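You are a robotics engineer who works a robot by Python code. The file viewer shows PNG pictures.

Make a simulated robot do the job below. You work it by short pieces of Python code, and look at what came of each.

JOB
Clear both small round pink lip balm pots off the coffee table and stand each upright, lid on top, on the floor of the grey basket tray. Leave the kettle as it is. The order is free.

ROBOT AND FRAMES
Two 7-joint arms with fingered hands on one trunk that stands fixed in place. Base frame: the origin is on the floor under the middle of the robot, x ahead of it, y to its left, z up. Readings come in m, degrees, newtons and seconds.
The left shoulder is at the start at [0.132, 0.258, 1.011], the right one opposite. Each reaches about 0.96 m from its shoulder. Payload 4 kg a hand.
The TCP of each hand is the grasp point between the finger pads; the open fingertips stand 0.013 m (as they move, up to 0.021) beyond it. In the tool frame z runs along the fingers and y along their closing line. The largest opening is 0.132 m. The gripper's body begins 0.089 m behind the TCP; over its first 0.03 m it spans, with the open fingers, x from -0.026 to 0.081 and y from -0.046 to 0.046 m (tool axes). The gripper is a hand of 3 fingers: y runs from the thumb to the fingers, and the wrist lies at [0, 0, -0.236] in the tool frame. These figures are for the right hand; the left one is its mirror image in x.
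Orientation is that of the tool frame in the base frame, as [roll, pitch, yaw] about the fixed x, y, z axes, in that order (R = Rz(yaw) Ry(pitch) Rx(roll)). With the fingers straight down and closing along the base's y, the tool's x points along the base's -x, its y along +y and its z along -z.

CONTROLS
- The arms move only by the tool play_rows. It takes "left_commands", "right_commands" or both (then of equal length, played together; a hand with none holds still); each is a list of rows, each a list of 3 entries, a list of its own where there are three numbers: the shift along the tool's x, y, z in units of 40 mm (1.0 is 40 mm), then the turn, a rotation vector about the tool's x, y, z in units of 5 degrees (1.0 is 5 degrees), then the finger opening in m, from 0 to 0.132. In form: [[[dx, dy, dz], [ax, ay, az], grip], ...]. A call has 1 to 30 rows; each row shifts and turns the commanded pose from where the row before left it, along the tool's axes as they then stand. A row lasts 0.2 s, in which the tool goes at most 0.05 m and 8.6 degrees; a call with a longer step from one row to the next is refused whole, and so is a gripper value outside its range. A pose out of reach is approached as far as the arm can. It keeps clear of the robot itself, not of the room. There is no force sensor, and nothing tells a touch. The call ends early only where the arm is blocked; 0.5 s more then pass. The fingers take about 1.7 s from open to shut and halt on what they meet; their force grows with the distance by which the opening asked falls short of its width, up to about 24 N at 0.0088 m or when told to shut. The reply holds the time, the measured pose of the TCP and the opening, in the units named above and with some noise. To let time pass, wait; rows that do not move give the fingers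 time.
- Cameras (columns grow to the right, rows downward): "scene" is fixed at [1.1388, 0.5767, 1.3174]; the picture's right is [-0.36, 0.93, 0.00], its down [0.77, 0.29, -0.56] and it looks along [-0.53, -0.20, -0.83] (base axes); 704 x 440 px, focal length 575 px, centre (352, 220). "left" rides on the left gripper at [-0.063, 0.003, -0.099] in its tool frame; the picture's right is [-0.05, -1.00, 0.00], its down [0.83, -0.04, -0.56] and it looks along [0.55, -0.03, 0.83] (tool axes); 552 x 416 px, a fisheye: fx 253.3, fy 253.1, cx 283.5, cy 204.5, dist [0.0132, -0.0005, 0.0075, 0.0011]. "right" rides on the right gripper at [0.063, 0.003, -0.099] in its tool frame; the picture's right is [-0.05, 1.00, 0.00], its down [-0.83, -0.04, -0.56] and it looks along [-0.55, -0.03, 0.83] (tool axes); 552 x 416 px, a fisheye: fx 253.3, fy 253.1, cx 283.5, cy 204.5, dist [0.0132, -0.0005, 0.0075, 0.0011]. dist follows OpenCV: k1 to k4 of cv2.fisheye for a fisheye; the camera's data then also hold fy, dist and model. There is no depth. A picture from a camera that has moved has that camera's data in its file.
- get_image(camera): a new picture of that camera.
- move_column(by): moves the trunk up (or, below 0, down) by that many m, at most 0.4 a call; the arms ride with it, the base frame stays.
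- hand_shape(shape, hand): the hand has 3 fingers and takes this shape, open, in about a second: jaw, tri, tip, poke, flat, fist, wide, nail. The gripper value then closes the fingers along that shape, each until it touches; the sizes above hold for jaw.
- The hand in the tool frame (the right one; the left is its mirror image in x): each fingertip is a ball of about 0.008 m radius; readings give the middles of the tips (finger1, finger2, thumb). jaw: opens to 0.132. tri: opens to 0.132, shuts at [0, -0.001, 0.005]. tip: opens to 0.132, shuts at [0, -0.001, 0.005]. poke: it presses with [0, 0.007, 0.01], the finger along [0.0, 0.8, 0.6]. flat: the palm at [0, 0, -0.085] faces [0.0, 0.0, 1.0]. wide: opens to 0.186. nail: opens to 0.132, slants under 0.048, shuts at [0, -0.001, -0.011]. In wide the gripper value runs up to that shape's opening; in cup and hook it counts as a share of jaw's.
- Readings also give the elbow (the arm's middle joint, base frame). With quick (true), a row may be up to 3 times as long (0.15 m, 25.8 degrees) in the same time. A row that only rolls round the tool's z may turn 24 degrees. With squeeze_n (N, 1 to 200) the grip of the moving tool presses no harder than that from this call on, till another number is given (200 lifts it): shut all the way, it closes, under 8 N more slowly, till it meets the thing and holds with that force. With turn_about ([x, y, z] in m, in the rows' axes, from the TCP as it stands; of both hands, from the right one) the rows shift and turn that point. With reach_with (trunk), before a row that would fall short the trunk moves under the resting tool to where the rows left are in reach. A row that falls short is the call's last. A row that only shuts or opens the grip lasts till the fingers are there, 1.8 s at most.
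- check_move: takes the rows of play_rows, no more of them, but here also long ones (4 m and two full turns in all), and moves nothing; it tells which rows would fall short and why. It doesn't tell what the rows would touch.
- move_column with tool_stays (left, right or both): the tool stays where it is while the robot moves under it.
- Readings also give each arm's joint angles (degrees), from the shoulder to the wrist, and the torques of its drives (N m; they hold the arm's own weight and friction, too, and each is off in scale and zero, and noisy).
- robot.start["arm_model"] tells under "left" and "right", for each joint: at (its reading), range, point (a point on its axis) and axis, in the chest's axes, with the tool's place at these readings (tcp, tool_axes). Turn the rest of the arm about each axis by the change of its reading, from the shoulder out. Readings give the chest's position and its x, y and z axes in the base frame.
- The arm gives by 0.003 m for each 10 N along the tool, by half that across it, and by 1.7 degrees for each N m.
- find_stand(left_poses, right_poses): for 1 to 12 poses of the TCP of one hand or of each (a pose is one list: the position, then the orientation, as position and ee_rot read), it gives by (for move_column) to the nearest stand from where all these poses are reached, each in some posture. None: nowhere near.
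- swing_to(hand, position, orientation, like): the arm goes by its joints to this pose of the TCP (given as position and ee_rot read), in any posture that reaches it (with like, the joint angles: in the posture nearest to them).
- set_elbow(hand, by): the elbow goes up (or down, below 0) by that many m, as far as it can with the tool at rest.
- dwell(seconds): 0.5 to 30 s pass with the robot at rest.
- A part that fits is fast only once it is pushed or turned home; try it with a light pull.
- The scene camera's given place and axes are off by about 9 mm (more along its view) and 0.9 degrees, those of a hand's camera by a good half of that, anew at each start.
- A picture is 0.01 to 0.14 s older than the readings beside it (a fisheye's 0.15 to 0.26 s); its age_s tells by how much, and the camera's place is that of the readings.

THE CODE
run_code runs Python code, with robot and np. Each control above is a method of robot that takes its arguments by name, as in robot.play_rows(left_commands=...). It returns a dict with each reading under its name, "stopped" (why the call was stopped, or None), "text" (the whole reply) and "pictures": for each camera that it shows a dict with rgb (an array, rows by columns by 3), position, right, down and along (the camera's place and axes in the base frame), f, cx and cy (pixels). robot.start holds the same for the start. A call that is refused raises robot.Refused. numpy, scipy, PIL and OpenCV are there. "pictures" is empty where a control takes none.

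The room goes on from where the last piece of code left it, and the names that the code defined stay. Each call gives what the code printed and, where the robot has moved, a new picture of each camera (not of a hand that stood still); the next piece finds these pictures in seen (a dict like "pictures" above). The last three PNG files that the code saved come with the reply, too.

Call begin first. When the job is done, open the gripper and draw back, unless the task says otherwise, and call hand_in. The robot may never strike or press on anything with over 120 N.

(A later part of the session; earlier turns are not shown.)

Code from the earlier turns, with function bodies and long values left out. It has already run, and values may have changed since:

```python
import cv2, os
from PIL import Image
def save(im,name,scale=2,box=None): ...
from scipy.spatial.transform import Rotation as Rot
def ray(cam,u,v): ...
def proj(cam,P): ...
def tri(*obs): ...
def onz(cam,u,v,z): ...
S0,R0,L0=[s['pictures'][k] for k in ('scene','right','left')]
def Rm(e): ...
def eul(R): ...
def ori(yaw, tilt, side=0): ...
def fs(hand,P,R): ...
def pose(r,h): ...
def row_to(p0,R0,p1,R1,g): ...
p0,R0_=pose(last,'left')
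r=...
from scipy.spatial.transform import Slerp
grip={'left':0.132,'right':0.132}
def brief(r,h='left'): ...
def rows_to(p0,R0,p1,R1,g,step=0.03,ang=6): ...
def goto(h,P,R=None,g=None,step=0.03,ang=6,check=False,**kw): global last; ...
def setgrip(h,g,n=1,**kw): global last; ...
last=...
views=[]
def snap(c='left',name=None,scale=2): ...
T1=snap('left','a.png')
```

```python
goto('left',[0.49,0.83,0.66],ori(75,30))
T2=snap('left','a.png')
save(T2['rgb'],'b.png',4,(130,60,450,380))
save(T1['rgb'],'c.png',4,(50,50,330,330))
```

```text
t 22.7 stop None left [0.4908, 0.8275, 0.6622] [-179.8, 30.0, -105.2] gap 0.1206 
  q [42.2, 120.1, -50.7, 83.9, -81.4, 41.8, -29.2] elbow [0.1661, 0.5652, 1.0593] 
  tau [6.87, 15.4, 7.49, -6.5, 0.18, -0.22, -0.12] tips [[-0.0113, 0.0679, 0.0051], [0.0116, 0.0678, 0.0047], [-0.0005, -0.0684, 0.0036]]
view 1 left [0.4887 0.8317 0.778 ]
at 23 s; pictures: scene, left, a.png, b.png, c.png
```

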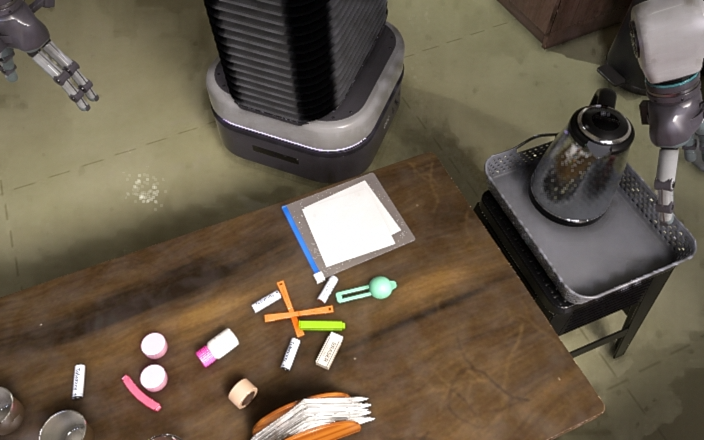

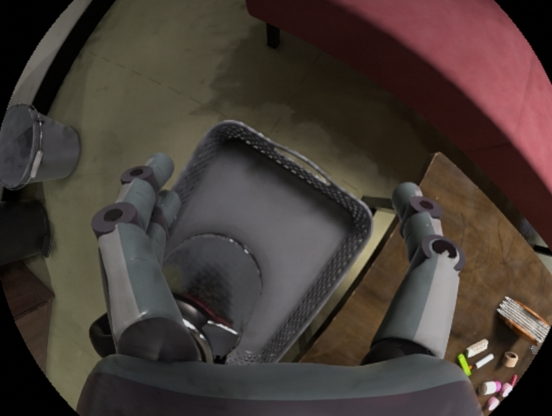

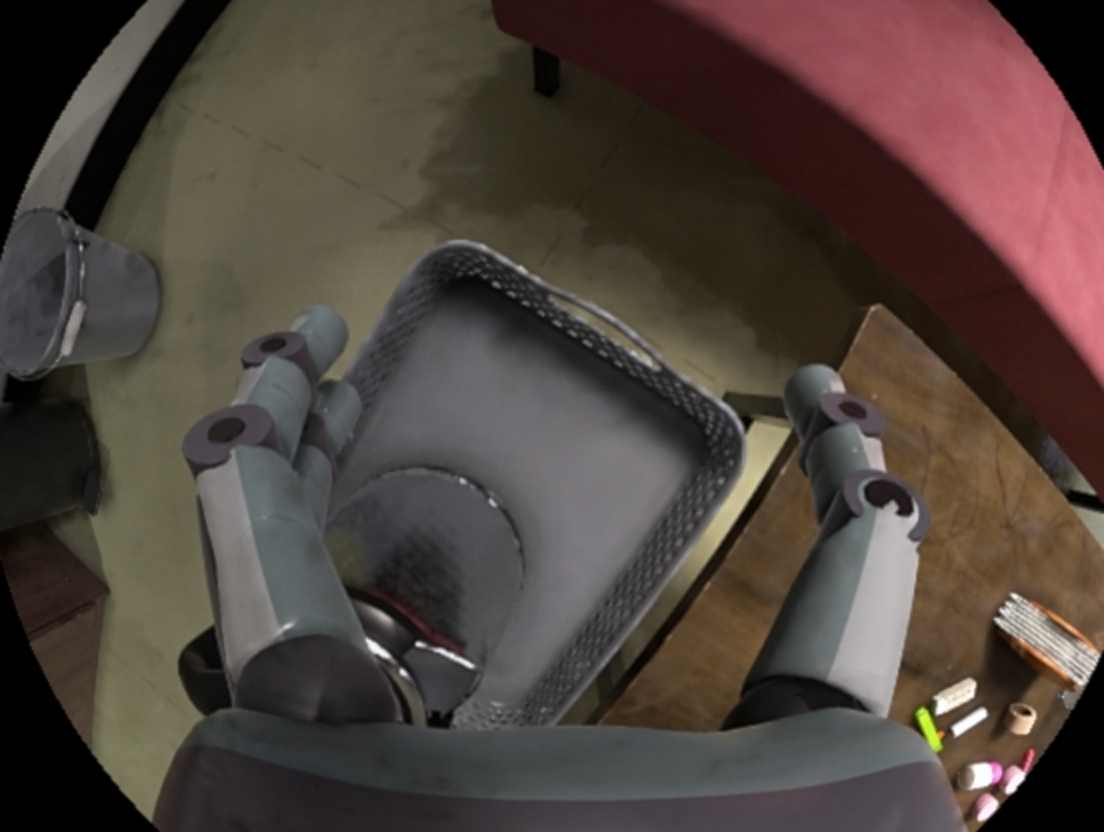

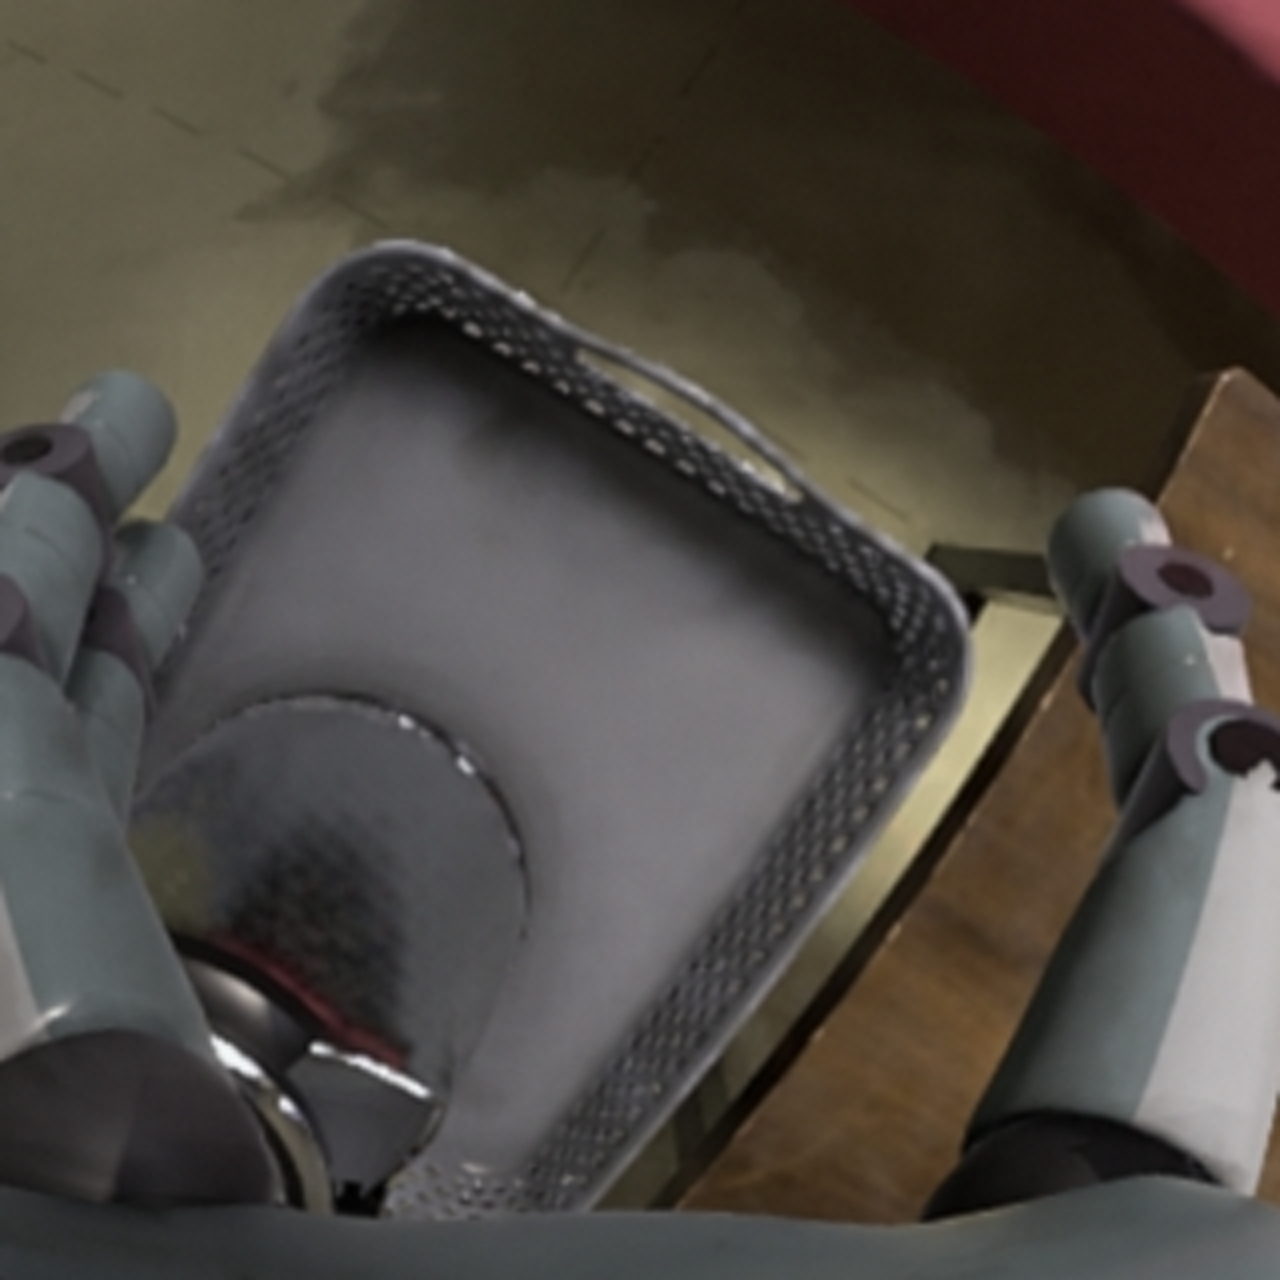

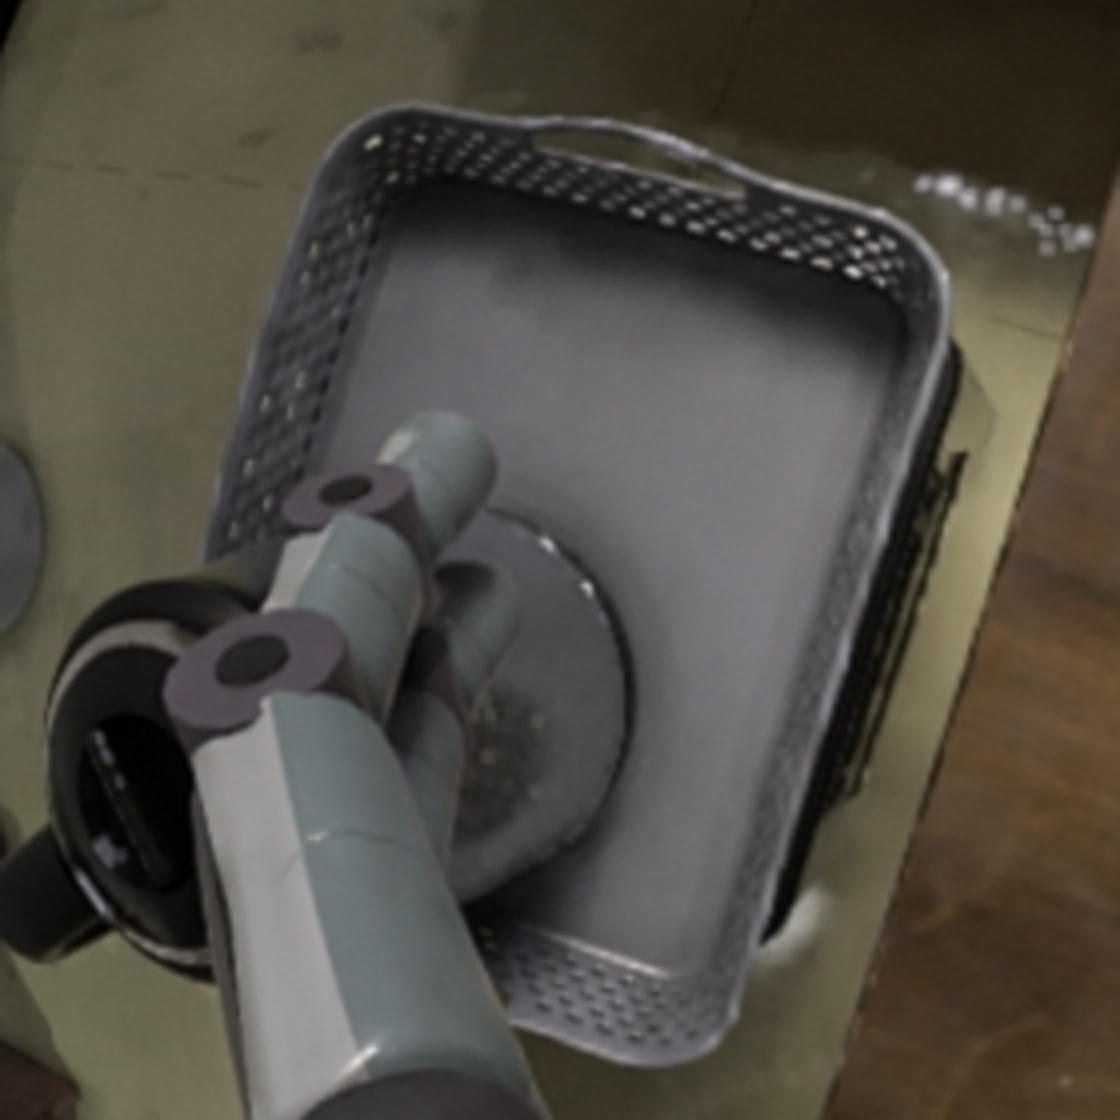

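```python
def c2(x,y,box,sc): return (box[0]+(x+0.5)/sc-0.5, box[1]+(y+0.5)/sc-0.5)
b1=(50,50);b2=(130,60)
for nm,a,b in (('floor far left',(432,182),(415,318)),('floor far right',(903,320),(893,650)),('handle L',(531,141),(578,354)),('handle R',(746,192),(801,497)),('rim L',(372,113),(385,245)),('rim R',(932,245),(966,615)),('kettle glint',(546,542),(405,720))):
    print(nm,tri((T1,*c2(*a,b1,4)),(T2,*c2(*b,b2,4))))
print('table corner',tri((T1,346,48),(T2,438.5,152)), tri((T1,346,48),(T2,438.5,152),(S0,604,410)))
def projv(cam,P):
    p=P-np.array(cam['position'])
    x,y,z=p@cam['right'],p@cam['down'],p@cam['along']
    if cam.get('model')=='fisheye':
        r=np.hypot(x,y)+1e-9; t=np.arctan2(r,z); k=cam['dist']
        td=t*(1+k[0]*t**2+k[1]*t**4+k[2]*t**6+k[3]*t**8)
        return cam['cx']+cam['f']*td*x/r,cam['cy']+cam['fy']*td*y/r
    return cam['cx']+cam['f']*x/z,cam['cy']+cam['f']*y/z
def ortho(cam,z,xr,yr,res=0.001,grid=0.05):
    # up = +x, left = +y
    xs=np.arange(xr[1],xr[0],-res);ys=np.arange(yr[1],yr[0],-res)
    X,Y=np.meshgrid(xs,ys,indexing='ij')
    u,v=projv(cam,np.stack([X,Y,np.full_like(X,z)],-1))
    im=cv2.remap(cam['rgb'],u.astype('f4'),v.astype('f4'),cv2.INTER_CUBIC)
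    im=np.ascontiguousarray(im)
    if grid:
        for x in np.arange(np.ceil(xr[0]/grid)*grid,xr[1],grid):
            i=int(round((xr[1]-x)/res)); cv2.putText(im,'%.2f'%x,(0,i),0,0.35,(255,255,0))
            for y in np.arange(np.ceil(yr[0]/grid)*grid,yr[1],grid):
                j=int(round((yr[1]-y)/res)); cv2.drawMarker(im,(j,i),(0,255,255),cv2.MARKER_CROSS,5)
        for y in np.arange(np.ceil(yr[0]/grid)*grid,yr[1],grid):
            j=int(round((yr[1]-y)/res)); cv2.putText(im,'%.2f'%y,(j-12,10),0,0.35,(255,255,0))
    return im
Image.fromarray(np.vstack([np.hstack([ortho(c,0.385,(0.2,0.68),(0.52,1.02),0.0008) for c in cs]) for cs in ((T1,T2),(L0,S0))])).save('a.png')
```

```text
floor far left (array([0.446 , 0.9127, 0.4256]), [0.0012, 0.0012])
floor far right (array([0.5855, 0.7615, 0.4346]), [0.0022, 0.0022])
handle L (array([0.4976, 0.88  , 0.4677]), [0.0007, 0.0007])
handle R (array([0.5566, 0.8219, 0.4645]), [0.0012, 0.0012])
rim L (array([0.4467, 0.9278, 0.4706]), [0.0009, 0.0009])
rim R (array([0.6027, 0.7735, 0.468 ]), [0.0019, 0.0019])
kettle glint (array([0.4004, 0.7648, 0.3561]), [0.0072, 0.0072])
table corner (array([0.746 , 0.8343, 0.4446]), [0.0025, 0.0025]) (array([0.7601, 0.8412, 0.4254]), [0.0027, 0.0079, 0.0057])
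at 23 s; pictures: a.png
```

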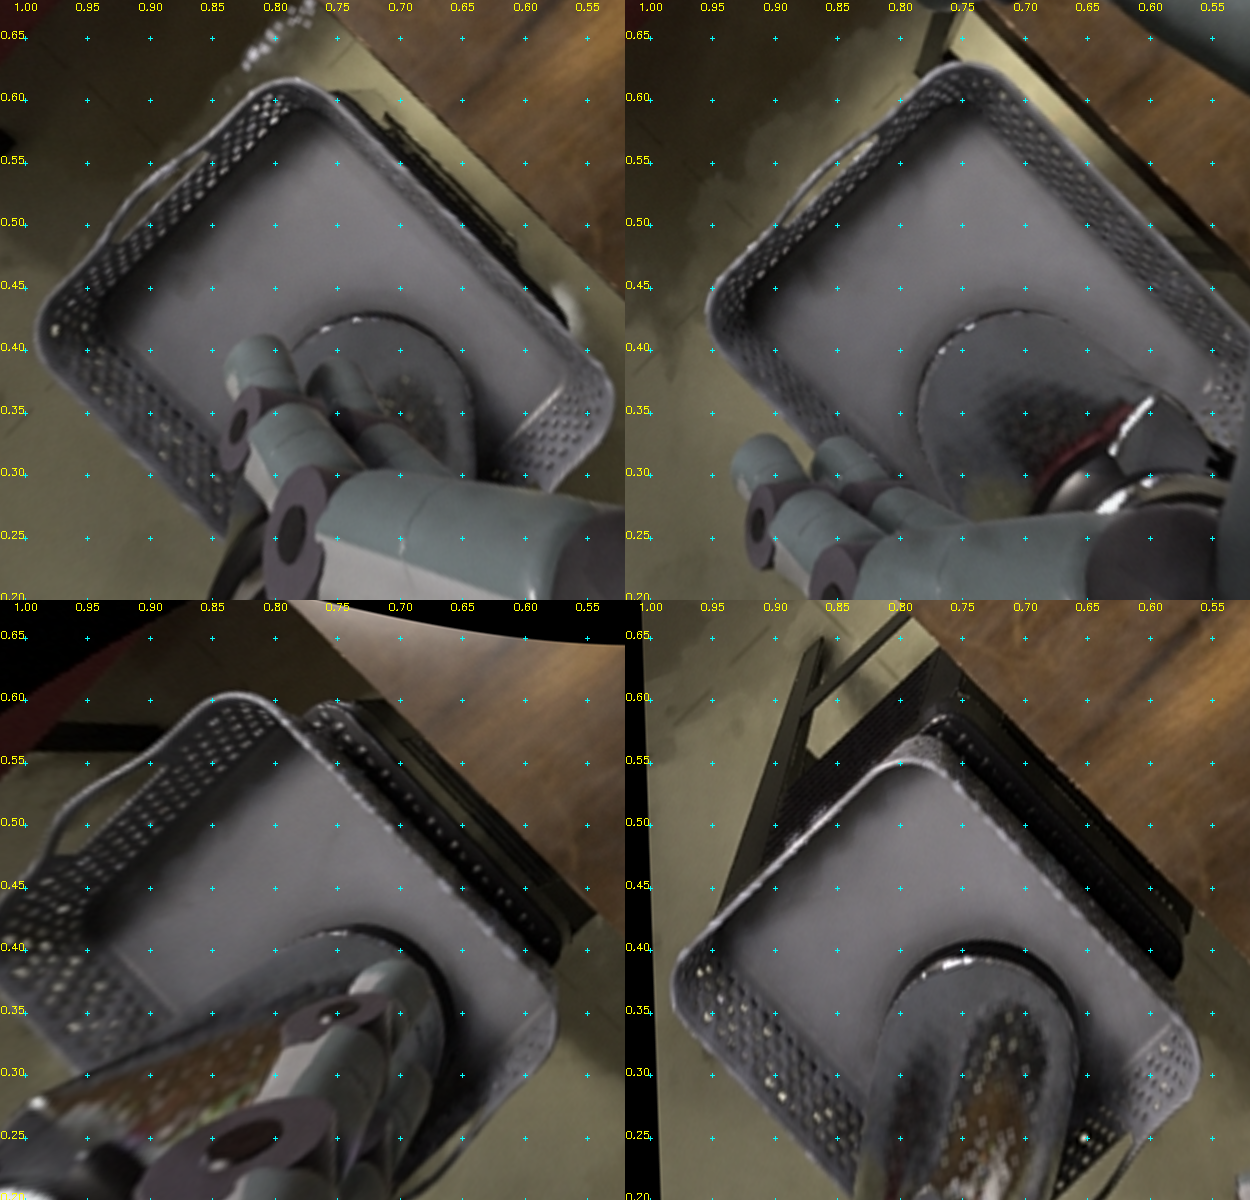

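```python
goto('left',[0.65,0.6,0.66],ori(40,30))
V1=snap('left')
goto('left',[0.78,0.36,0.62],ori(10,30))
V2=snap('left','a.png')
goto('left',[0.88,0.19,0.58],ori(0,33),check=True)
goto('left',[0.88,0.19,0.58],ori(0,33))
V3=snap('left','b.png')
```

```text
t 25.2 stop None left [0.6511, 0.6008, 0.6575] [179.3, 29.8, -140.0] gap 0.1206 
  q [22.8, 114.0, -13.0, 99.3, -96.5, 47.6, -30.2] elbow [0.2257, 0.5687, 1.0351] 
  tau [13.92, 12.06, 8.72, -4.18, 0.34, -0.35, -0.19] tips [[-0.0113, 0.0679, 0.0051], [0.0116, 0.0678, 0.0047], [-0.0005, -0.0684, 0.0036]]
view 2 left [0.6538 0.6062 0.776 ]
t 27.6 stop None left [0.7784, 0.3591, 0.6221] [179.8, 30.2, -170.1] gap 0.1206 
  q [-19.7, 135.0, 25.0, 93.6, -90.0, 35.1, -35.1] elbow [0.389, 0.4881, 1.0452] 
  tau [23.88, 4.55, 8.29, -5.04, 0.23, -0.47, -0.14] tips [[-0.0113, 0.0679, 0.0051], [0.0116, 0.0678, 0.0047], [-0.0005, -0.0684, 0.0036]]
view 3 left [0.7821 0.3624 0.7389]
every row is in reach
left fingertips at the last pose, as now bent (base frame): [[0.892, 0.258, 0.583], [0.872, 0.258, 0.57], [0.881, 0.121, 0.579]]
t 29.5 stop None left [0.8793, 0.1899, 0.5808] [-179.9, 33.1, 179.8] gap 0.1206 
  q [-58.0, 146.0, 73.5, 71.5, -109.2, 49.9, -41.6] elbow [0.4745, 0.4222, 0.905] 
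  tau [29.02, -0.04, 9.14, -1.6, 0.28, -0.48, -0.12] tips [[-0.0113, 0.0679, 0.0051], [0.0116, 0.0678, 0.0047], [-0.0005, -0.0684, 0.0036]]
view 4 left [0.8775 0.1932 0.6973]
at 29 s; pictures: scene, left, a.png, b.png
```

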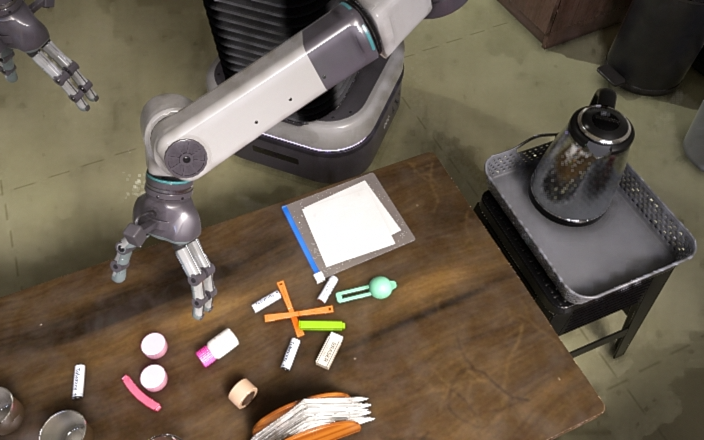

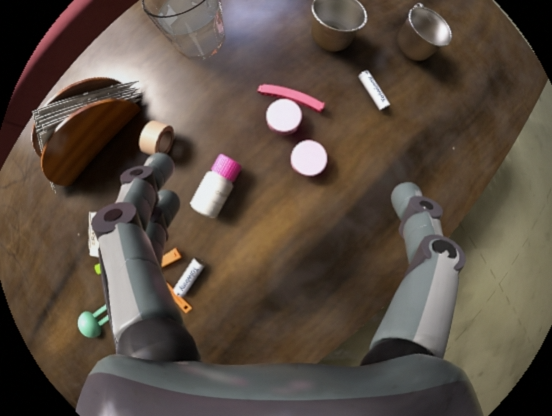

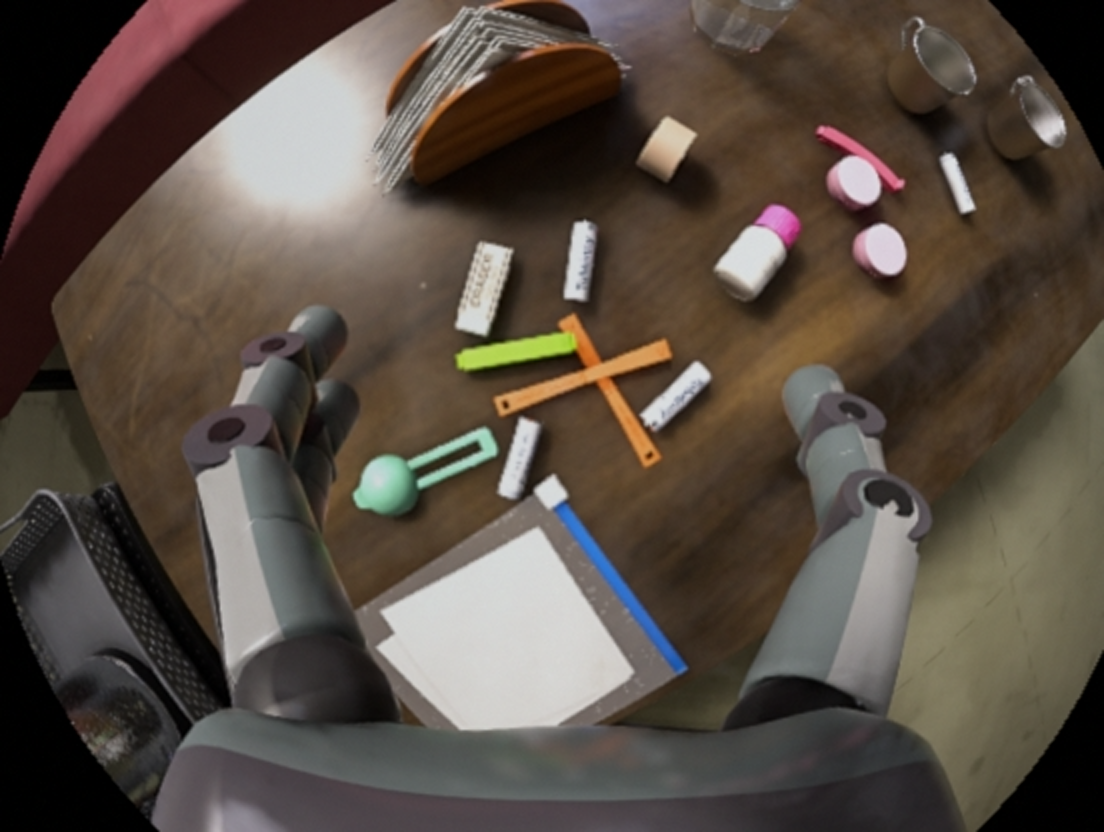

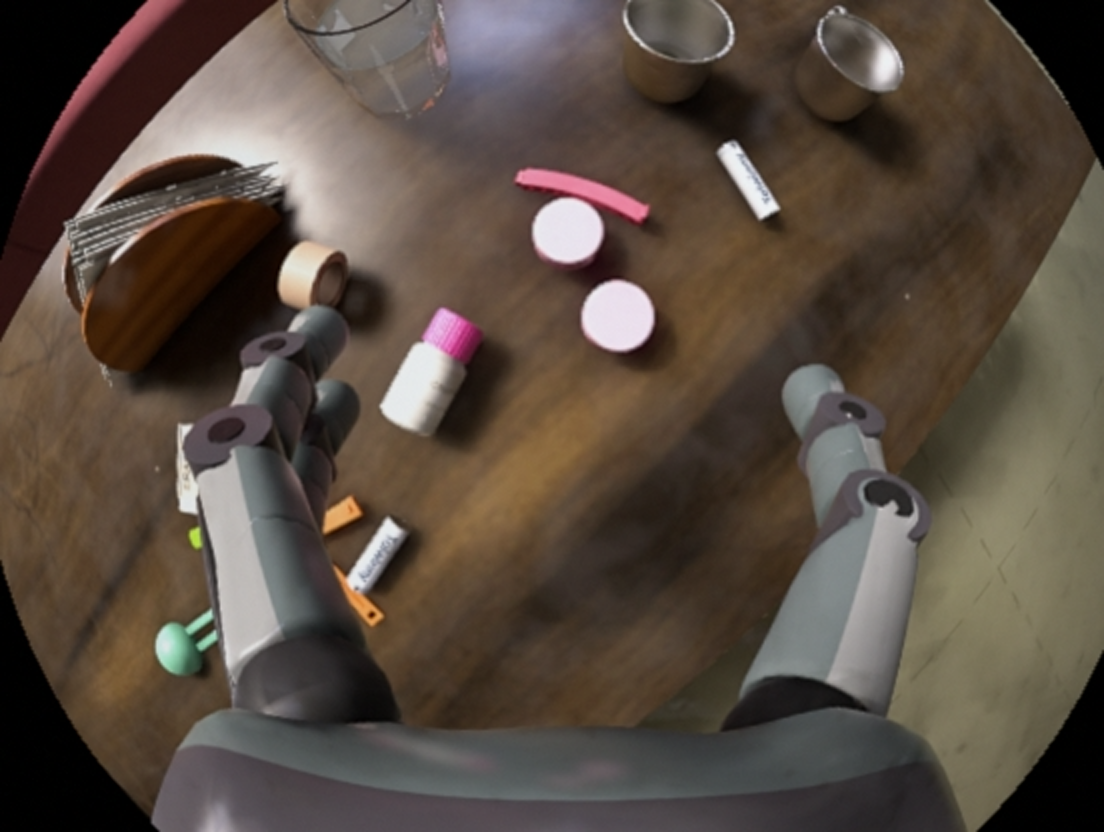

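```python
goto('left',[0.88,0.12,0.52],ori(25,45),check=True)
goto('left',[0.88,0.12,0.52],ori(25,45))
V4=snap('left','a.png')
goto('left',[0.86,0.21,0.52],ori(-25,50),check=True)
goto('left',[0.86,0.21,0.52],ori(-25,50))
V5=snap('left','b.png')
```

```text
left hand would fall short: row 1, 2, 3, 4, 5 (row 1: joint 1, 2 at its end (1 is at the shoulder); short by 0.008 m and 2.0 degrees; another posture of the arm reaches the last pose; with reach_with the robot looks for a place from which the rows are in reach)
left fingertips at the last pose, as now bent (base frame): [[0.862, 0.187, 0.526], [0.847, 0.179, 0.509], [0.912, 0.059, 0.519]]
t 30.6 stop None left [0.8784, 0.1816, 0.5731] [-180.0, 34.8, -177.1] gap 0.1206 
  q [-65.6, 145.9, 84.4, 72.6, -120.1, 55.1, -37.2] elbow [0.4724, 0.4216, 0.8724] 
  tau [28.21, -0.41, 9.36, -0.4, 0.18, -0.44, -0.17] tips [[-0.0113, 0.0679, 0.0051], [0.0116, 0.0678, 0.0047], [-0.0005, -0.0684, 0.0036]]
view 5 left [0.8742 0.185  0.6899]
every row is in reach
left fingertips at the last pose, as now bent (base frame): [[0.898, 0.267, 0.527], [0.884, 0.274, 0.508], [0.833, 0.147, 0.519]]
t 33.0 stop None left [0.8603, 0.2092, 0.5195] [-179.7, 50.1, 155.1] gap 0.1206 
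  q [-59.2, 137.3, 58.4, 76.9, -113.3, 10.5, -54.8] elbow [0.4424, 0.4699, 0.8923] 
  tau [26.44, -0.07, 8.74, -2.11, 0.39, -0.54, -0.15] tips [[-0.0113, 0.0679, 0.0051], [0.0116, 0.0678, 0.0047], [-0.0005, -0.0684, 0.0036]]
view 6 left [0.8292 0.2278 0.6309]
at 33 s; pictures: scene, left, a.png, b.png
```

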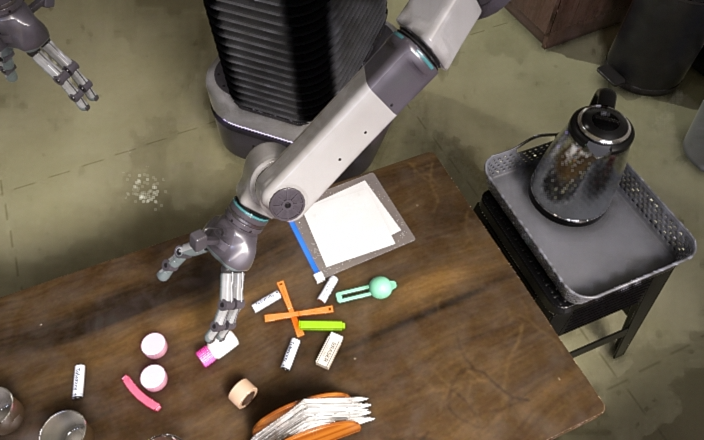

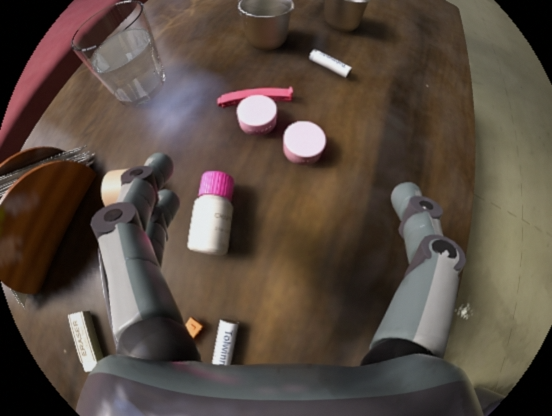

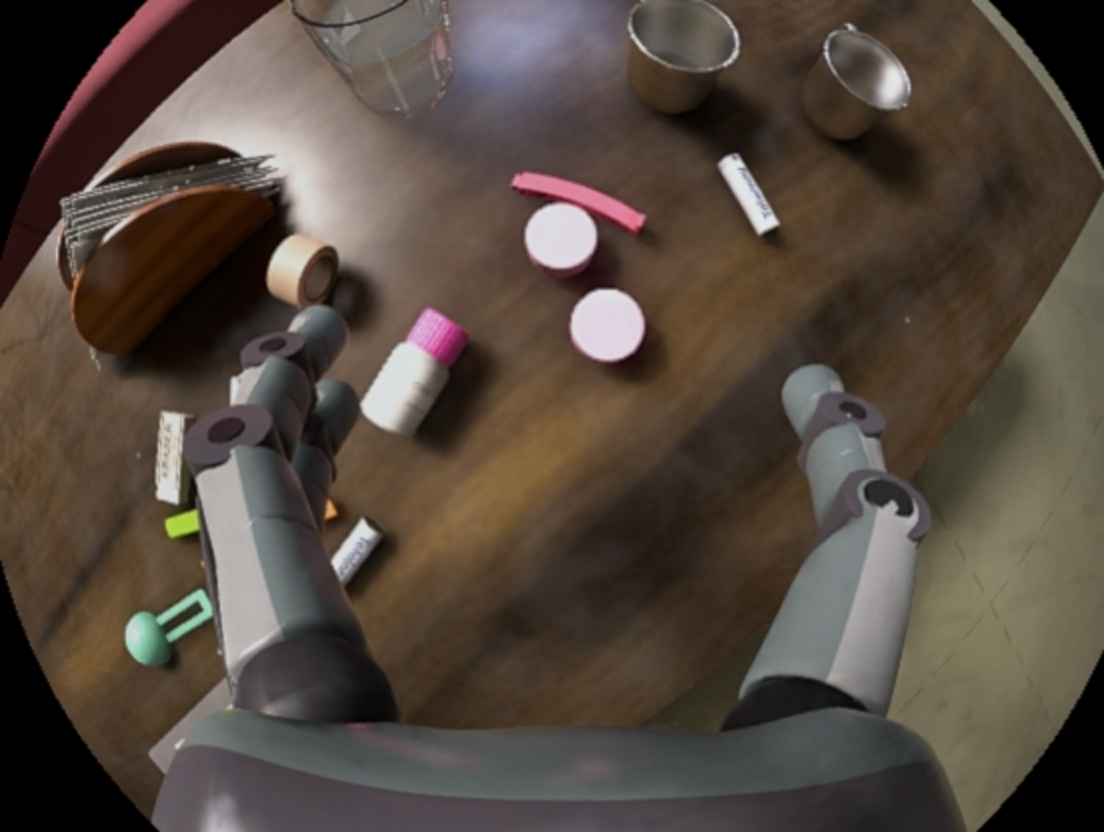

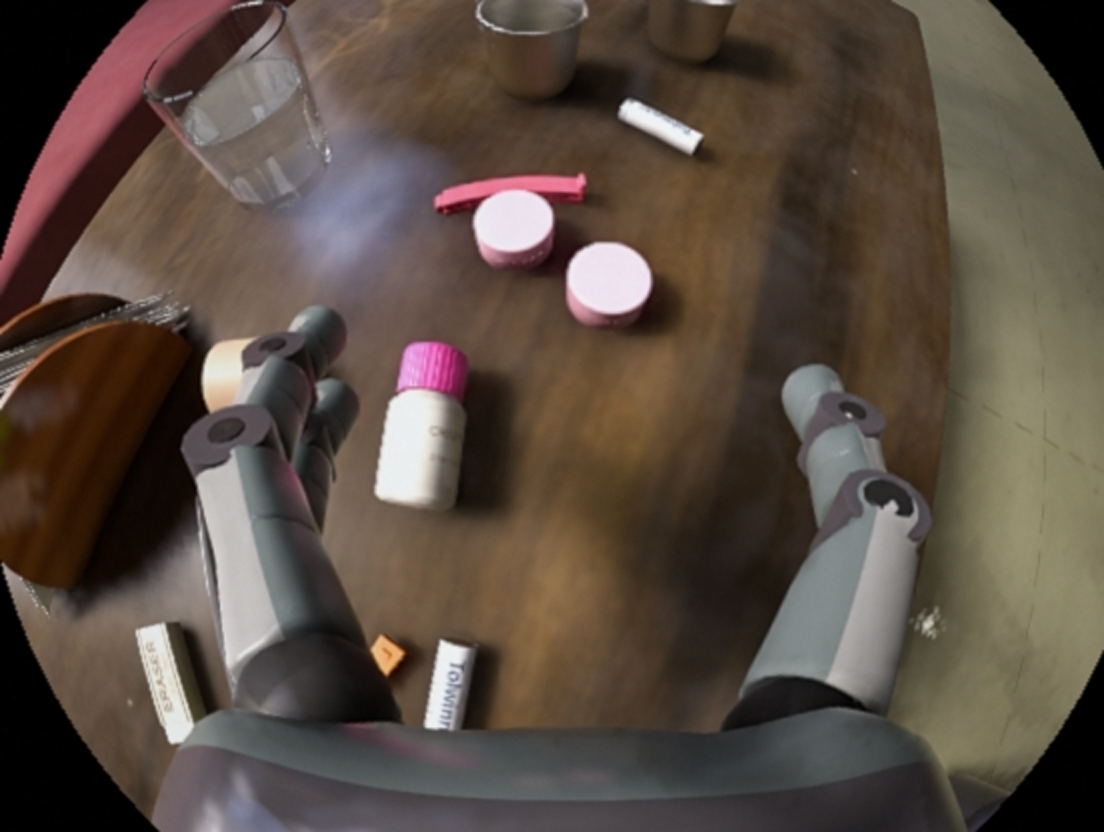

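```python
save(V5['rgb'],'a.png',8,(210,75,340,175))
save(V1['rgb'],'b.png',2)
save(R0['rgb'],'c.png',12,(360,225,420,285))
```

```text
at 33 s; pictures: a.png, b.png, c.png
```

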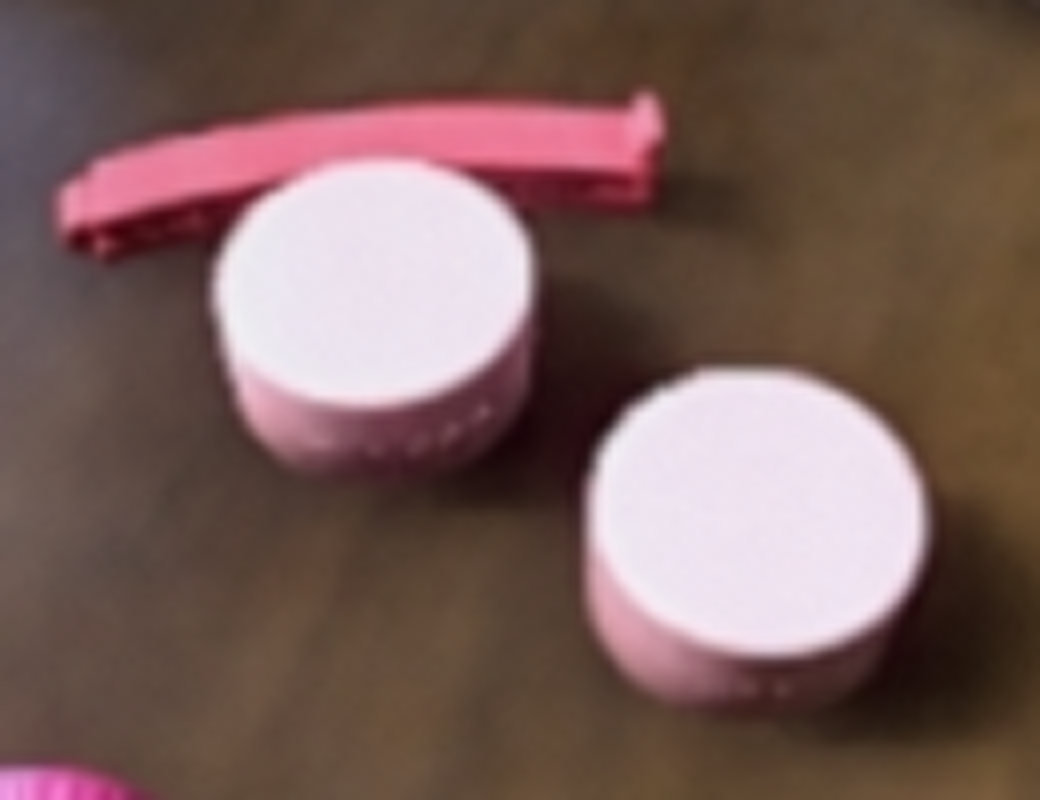

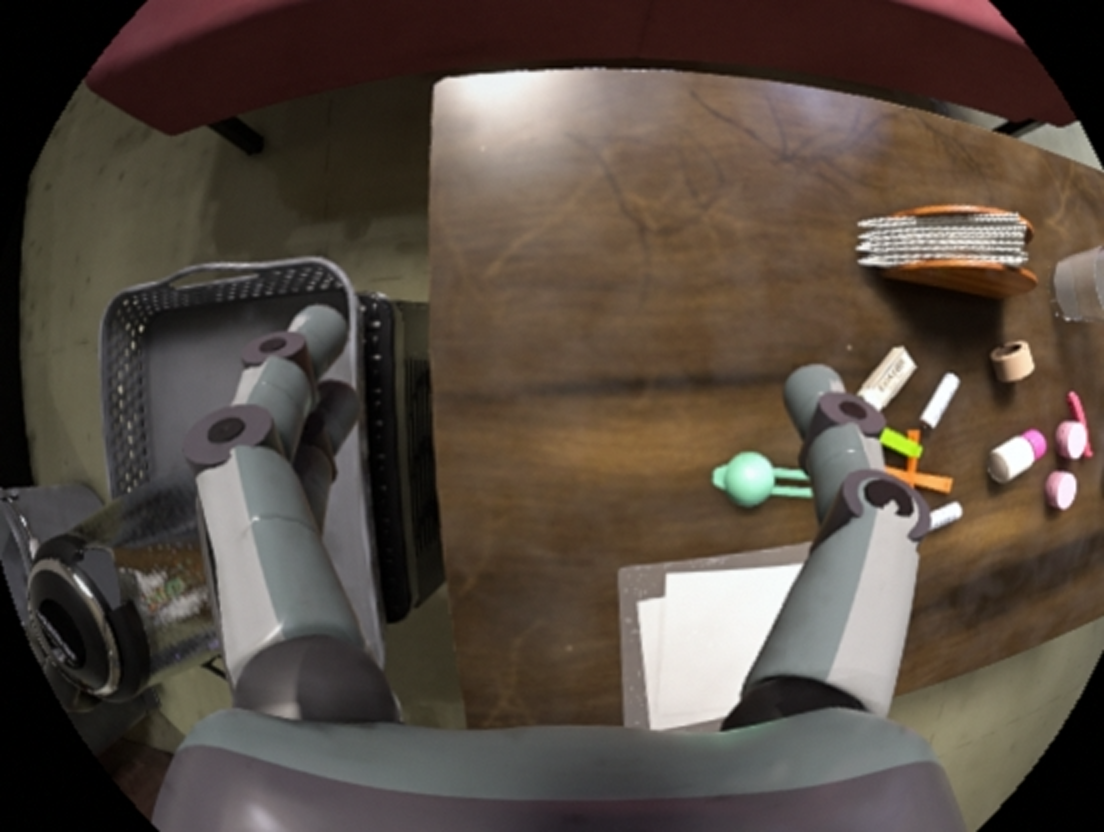

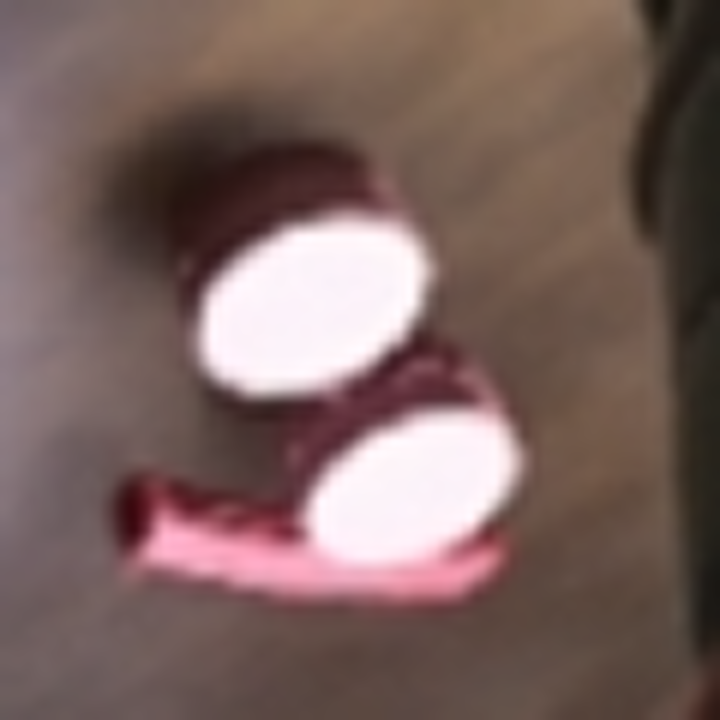

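```python
from scipy.optimize import least_squares
CAM=dict(L0=L0,T1=T1,T2=T2,V1=V1,V2=V2,V3=V3,V4=V4,V5=V5,S0=S0)
def speck(c,x,y):
    u,v=x/2-0.25,y/2-0.25
    g=CAM[c]['rgb'].astype(float).mean(2);i,j=int(round(v)),int(round(u))
    w=g[i-2:i+3,j-2:j+3];w=np.clip(w-np.median(g[i-4:i+5,j-4:j+5]),0,None);w=np.clip(w-0.3*w.max(),0,None)
    Y,X=np.mgrid[i-2:i+3,j-2:j+3];return (w*X).sum()/w.sum(),(w*Y).sum()/w.sum()
def corner(c,x,y):
    g=cv2.cvtColor(CAM[c]['rgb'],cv2.COLOR_RGB2GRAY)
    p=np.array([[[x/2-0.25,y/2-0.25]]],'f4')
    q=cv2.cornerSubPix(g,p.copy(),(3,3),(-1,-1),(3,30,0.01))
    return tuple(map(float,q[0,0]))
def lidmask(cam,u,v,th=None):
    im=cam['rgb'].astype(float);G=im[...,1]
    g0=np.median(G[int(v)-2:int(v)+3,int(u)-2:int(u)+3])
    G4=cv2.resize(G,None,fx=4,fy=4,interpolation=cv2.INTER_CUBIC)
    m=(G4>g0*(th or 0.8)).astype('u1');n,l=cv2.connectedComponents(m)
    m=(l==l[int(v*4+2),int(u*4+2)]).astype('u1')
    c=max(cv2.findContours(m,cv2.RETR_EXTERNAL,cv2.CHAIN_APPROX_NONE)[0],key=len)[:,0,:]
    return (c+0.5)/4-0.5
def lid(c,x,y):
    e=cv2.fitEllipse(lidmask(CAM[c],x/2,y/2).astype('f4'));return e[0]
raw=lambda c,x,y:(x/2-0.25,y/2-0.25)
PT={
'cr1':(speck,dict(V1=(848,347),V2=(423,286),V3=(157,468),V5=(129,702),S0=(709,717))),
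'cr2':(speck,dict(V3=(907,296),V4=(907,320),V5=(854,171),S0=(82,649))),
'cr3':(speck,dict(V1=(483,149),T1=(714,175),T2=(873,396),S0=(1118,757))),
'cr4':(speck,dict(L0=(565,198),V1=(569,648),S0=(833,409))),
'pc1':(corner,dict(V1=(666,573),V2=(381,612),L0=(590,66),T1=(738,597),S0=(790,483))),
'pc2':(corner,dict(V1=(638,601),V2=(377,648),L0=(587,108),T1=(707,616),S0=(802,460))),
'pc3':(corner,dict(V2=(633,673),L0=(839,119),S0=(605,416))),
'pc4':(corner,dict(V2=(538,528),S0=(653,533))),
'A':(lid,dict(V2=(883,249),V3=(618,315),V4=(607,325),V5=(609,278),S0=(307,689))),
'B':(lid,dict(V2=(857,181),V3=(568,231),V4=(560,236),V5=(513,220),S0=(306,753))),
'ball':(raw,dict(V1=(748,478),V2=(388,485),V3=(178,649),V4=(148,639),S0=(761,575))),
'hL':(raw,dict(T1=(531/2+100,141/2+100),T2=(578/2+260,354/2+120),V1=(170,286))),
'hR':(raw,dict(T1=(746/2+100,192/2+100),T2=(801/2+260,497/2+120),V1=(255,269))),
}
OBS=[(k,c,np.array(f(c,*xy))) for k,(f,d) in PT.items() for c,xy in d.items()]
def adj(cam,d):
    M=np.array([cam['right'],cam['down'],cam['along']]).T
    M2=M@Rot.from_rotvec(d[3:6]).as_matrix()
    c=dict(cam);c['position']=np.array(cam['position'])+M@d[:3];c['right'],c['down'],c['along']=M2.T
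    return c
names=list(PT)
X0=np.array([tri(*[(CAM[c],*uv) for kk,c,uv in OBS if kk==k])[0] for k in names])
hv=[c for c in CAM if c!='S0']
def unpack(x): return x[:6],x[6:12],x[12:12+6*len(hv)].reshape(-1,6),x[12+6*len(hv):].reshape(-1,3)
def res(x,pr=False):
    dh,ds,dv,X=unpack(x)
    C={c:adj(adj(CAM[c],dh),dv[i]) for i,c in enumerate(hv)};C['S0']=adj(S0,ds)
    r=[]
    for k,c,uv in OBS:
        e=proj(C[c],X[names.index(k)])-uv
        if pr and np.abs(e).max()>0.7:print(k,c,e.round(2))
        r+=list(e/(1.0 if PT[k][0] is raw else 0.4))
    r+=list(dh[:3]/0.004)+list(dh[3:]/0.008)+list(ds[:3]/0.008)+list(ds[3:]/0.013)
    r+=list((dv[:,:3]/0.0007).ravel())+list((dv[:,3:]/0.002).ravel())
    return np.array(r)
sol=least_squares(res,np.r_[np.zeros(12+6*len(hv)),X0.ravel()],loss='soft_l1',x_scale=0.01)
res(sol.x,True);dh,ds,dv,X=unpack(sol.x)
cov=np.linalg.inv(sol.jac.T@sol.jac);sd=np.sqrt(np.diag(cov))
print('dh',dh[:3].round(4),np.degrees(dh[3:]).round(2),sd[:6].round(4));print('ds',ds[:3].round(4),np.degrees(ds[3:]).round(2))
for k,x,e in zip(names,X,unpack(sd)[3]):print(k,x.round(4),e.round(4))
p,R=pose(last,'left')
for t in last['left_fingertips']:
    print((proj(V5,p+R@t)*2+0.5).round(1),(proj(adj(V5,dh),p+R@t)*2+0.5).round(1))
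```

```text
hR V1 [0.12 1.27]
dh [-0.0013  0.0014 -0.012 ] [ 0.02 -0.07 -0.05] [0.0016 0.0015 0.0025 0.0037 0.0028 0.0024]
ds [ 0.0004 -0.0002  0.0163] [-0.03 -0.11 -0.67]
cr1 [0.8215 0.4609 0.4362] [0.0016 0.0017 0.0031]
cr2 [ 0.9554 -0.0328  0.4369] [0.0021 0.0025 0.0031]
cr3 [0.7362 0.7655 0.4375] [0.0017 0.0022 0.0032]
cr4 [0.5028 0.4608 0.4376] [0.0014 0.0015 0.0043]
pc1 [0.5976 0.4506 0.4382] [0.0012 0.0015 0.0036]
pc2 [0.5665 0.4508 0.4383] [0.0012 0.0014 0.0037]
pc3 [0.5916 0.2663 0.4372] [0.0014 0.0016 0.0038]
pc4 [0.6861 0.3554 0.4361] [0.0019 0.0015 0.0048]
A [0.9216 0.1634 0.4549] [0.0018 0.0016 0.0028]
B [0.9661 0.1908 0.4547] [0.0019 0.0016 0.0027]
ball [0.6907 0.4565 0.4396] [0.0016 0.0017 0.0036]
hL [0.4964 0.8839 0.4681] [0.0019 0.0029 0.0045]
hR [0.5572 0.8237 0.4654] [0.0018 0.0025 0.0041]
[297.1 335.5] [323.8 336. ]
[314.5 412.8] [338.1 407.6]
[827.8 400.7] [812.2 396.8]
at 33 s; pictures: none, as the robot has not moved
```

```python
def circ3(cam,C,r,n=None):
    n=np.array(C)-cam['position'] if n is None else np.array(n,float)
    n=n/np.linalg.norm(n);a=np.cross(n,[0.3,0.5,0.1]);a/=np.linalg.norm(a);b=np.cross(n,a)
    t=np.linspace(0,2*np.pi,60)[:,None]
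    return np.stack(projv(cam,np.array(C)+r*(np.cos(t)*a+np.sin(t)*b)),-1)
def overlay(cam,curves,box,sc):
    a=cv2.resize(cam['rgb'][box[1]:box[3],box[0]:box[2]],None,fx=sc,fy=sc,interpolation=cv2.INTER_CUBIC)
    for c,col in curves:
        q=((np.array(c)-box[:2]+0.5)*sc-0.5)
        for x,y in q: cv2.circle(a,(int(round(x)),int(round(y))),1,col,-1)
    return a
c=adj(V5,dh)
tips=[[-0.012,0.068,0.005],[0.012,0.068,0.005],[0,-0.0685,0.004]]
cur=[(circ3(c,p+R@t,0.008),(0,255,0)) for t in tips]
Image.fromarray(np.hstack([overlay(c,cur,(120,135,200,235),7),overlay(c,cur,(370,150,450,250),7)])).save('a.png')
for nm,z in (('A',0.4549),('B',0.4547)):
    for cn,xy in PT[nm][1].items():
        cc=adj(CAM[cn],ds if cn=='S0' else dh)
        pts=np.array([onz(cc,u,v,z) for u,v in lidmask(CAM[cn],xy[0]/2,xy[1]/2)])[:,:2]
        A_=np.c_[2*pts,np.ones(len(pts))];w=np.linalg.lstsq(A_,(pts**2).sum(1),rcond=None)[0]
        print(nm,cn,w[:2].round(4),np.sqrt(w[2]+w[:2]@w[:2]).round(4))
cur=[(circ3(c,[x,y,z],r,[0,0,1]),col) for x,y in ((0.9216,0.1634),(0.9661,0.1908)) for z,r,col in ((0.4548,0.0185,(0,255,0)),(0.437,0.0175,(0,255,255)))]
Image.fromarray(overlay(c,cur,(210,75,340,175),8)).save('b.png')
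Image.fromarray(ortho(adj(V3,dh),0.445,(0.82,1.1),(0.04,0.34),0.0003,0.02)).save('c.png')
```

```text
A V2 [0.9229 0.1622] 0.0182
A V3 [0.9232 0.1635] 0.0178
A V4 [0.9214 0.1637] 0.0176
A V5 [0.9214 0.1627] 0.0178
A S0 [0.9215 0.1633] 0.0182
B V2 [0.9675 0.1897] 0.0181
B V3 [0.9682 0.1911] 0.0177
B V4 [0.9659 0.1911] 0.0175
B V5 [0.966  0.1906] 0.0179
B S0 [0.9659 0.1907] 0.0181
at 33 s; pictures: a.png, b.png, c.png
```

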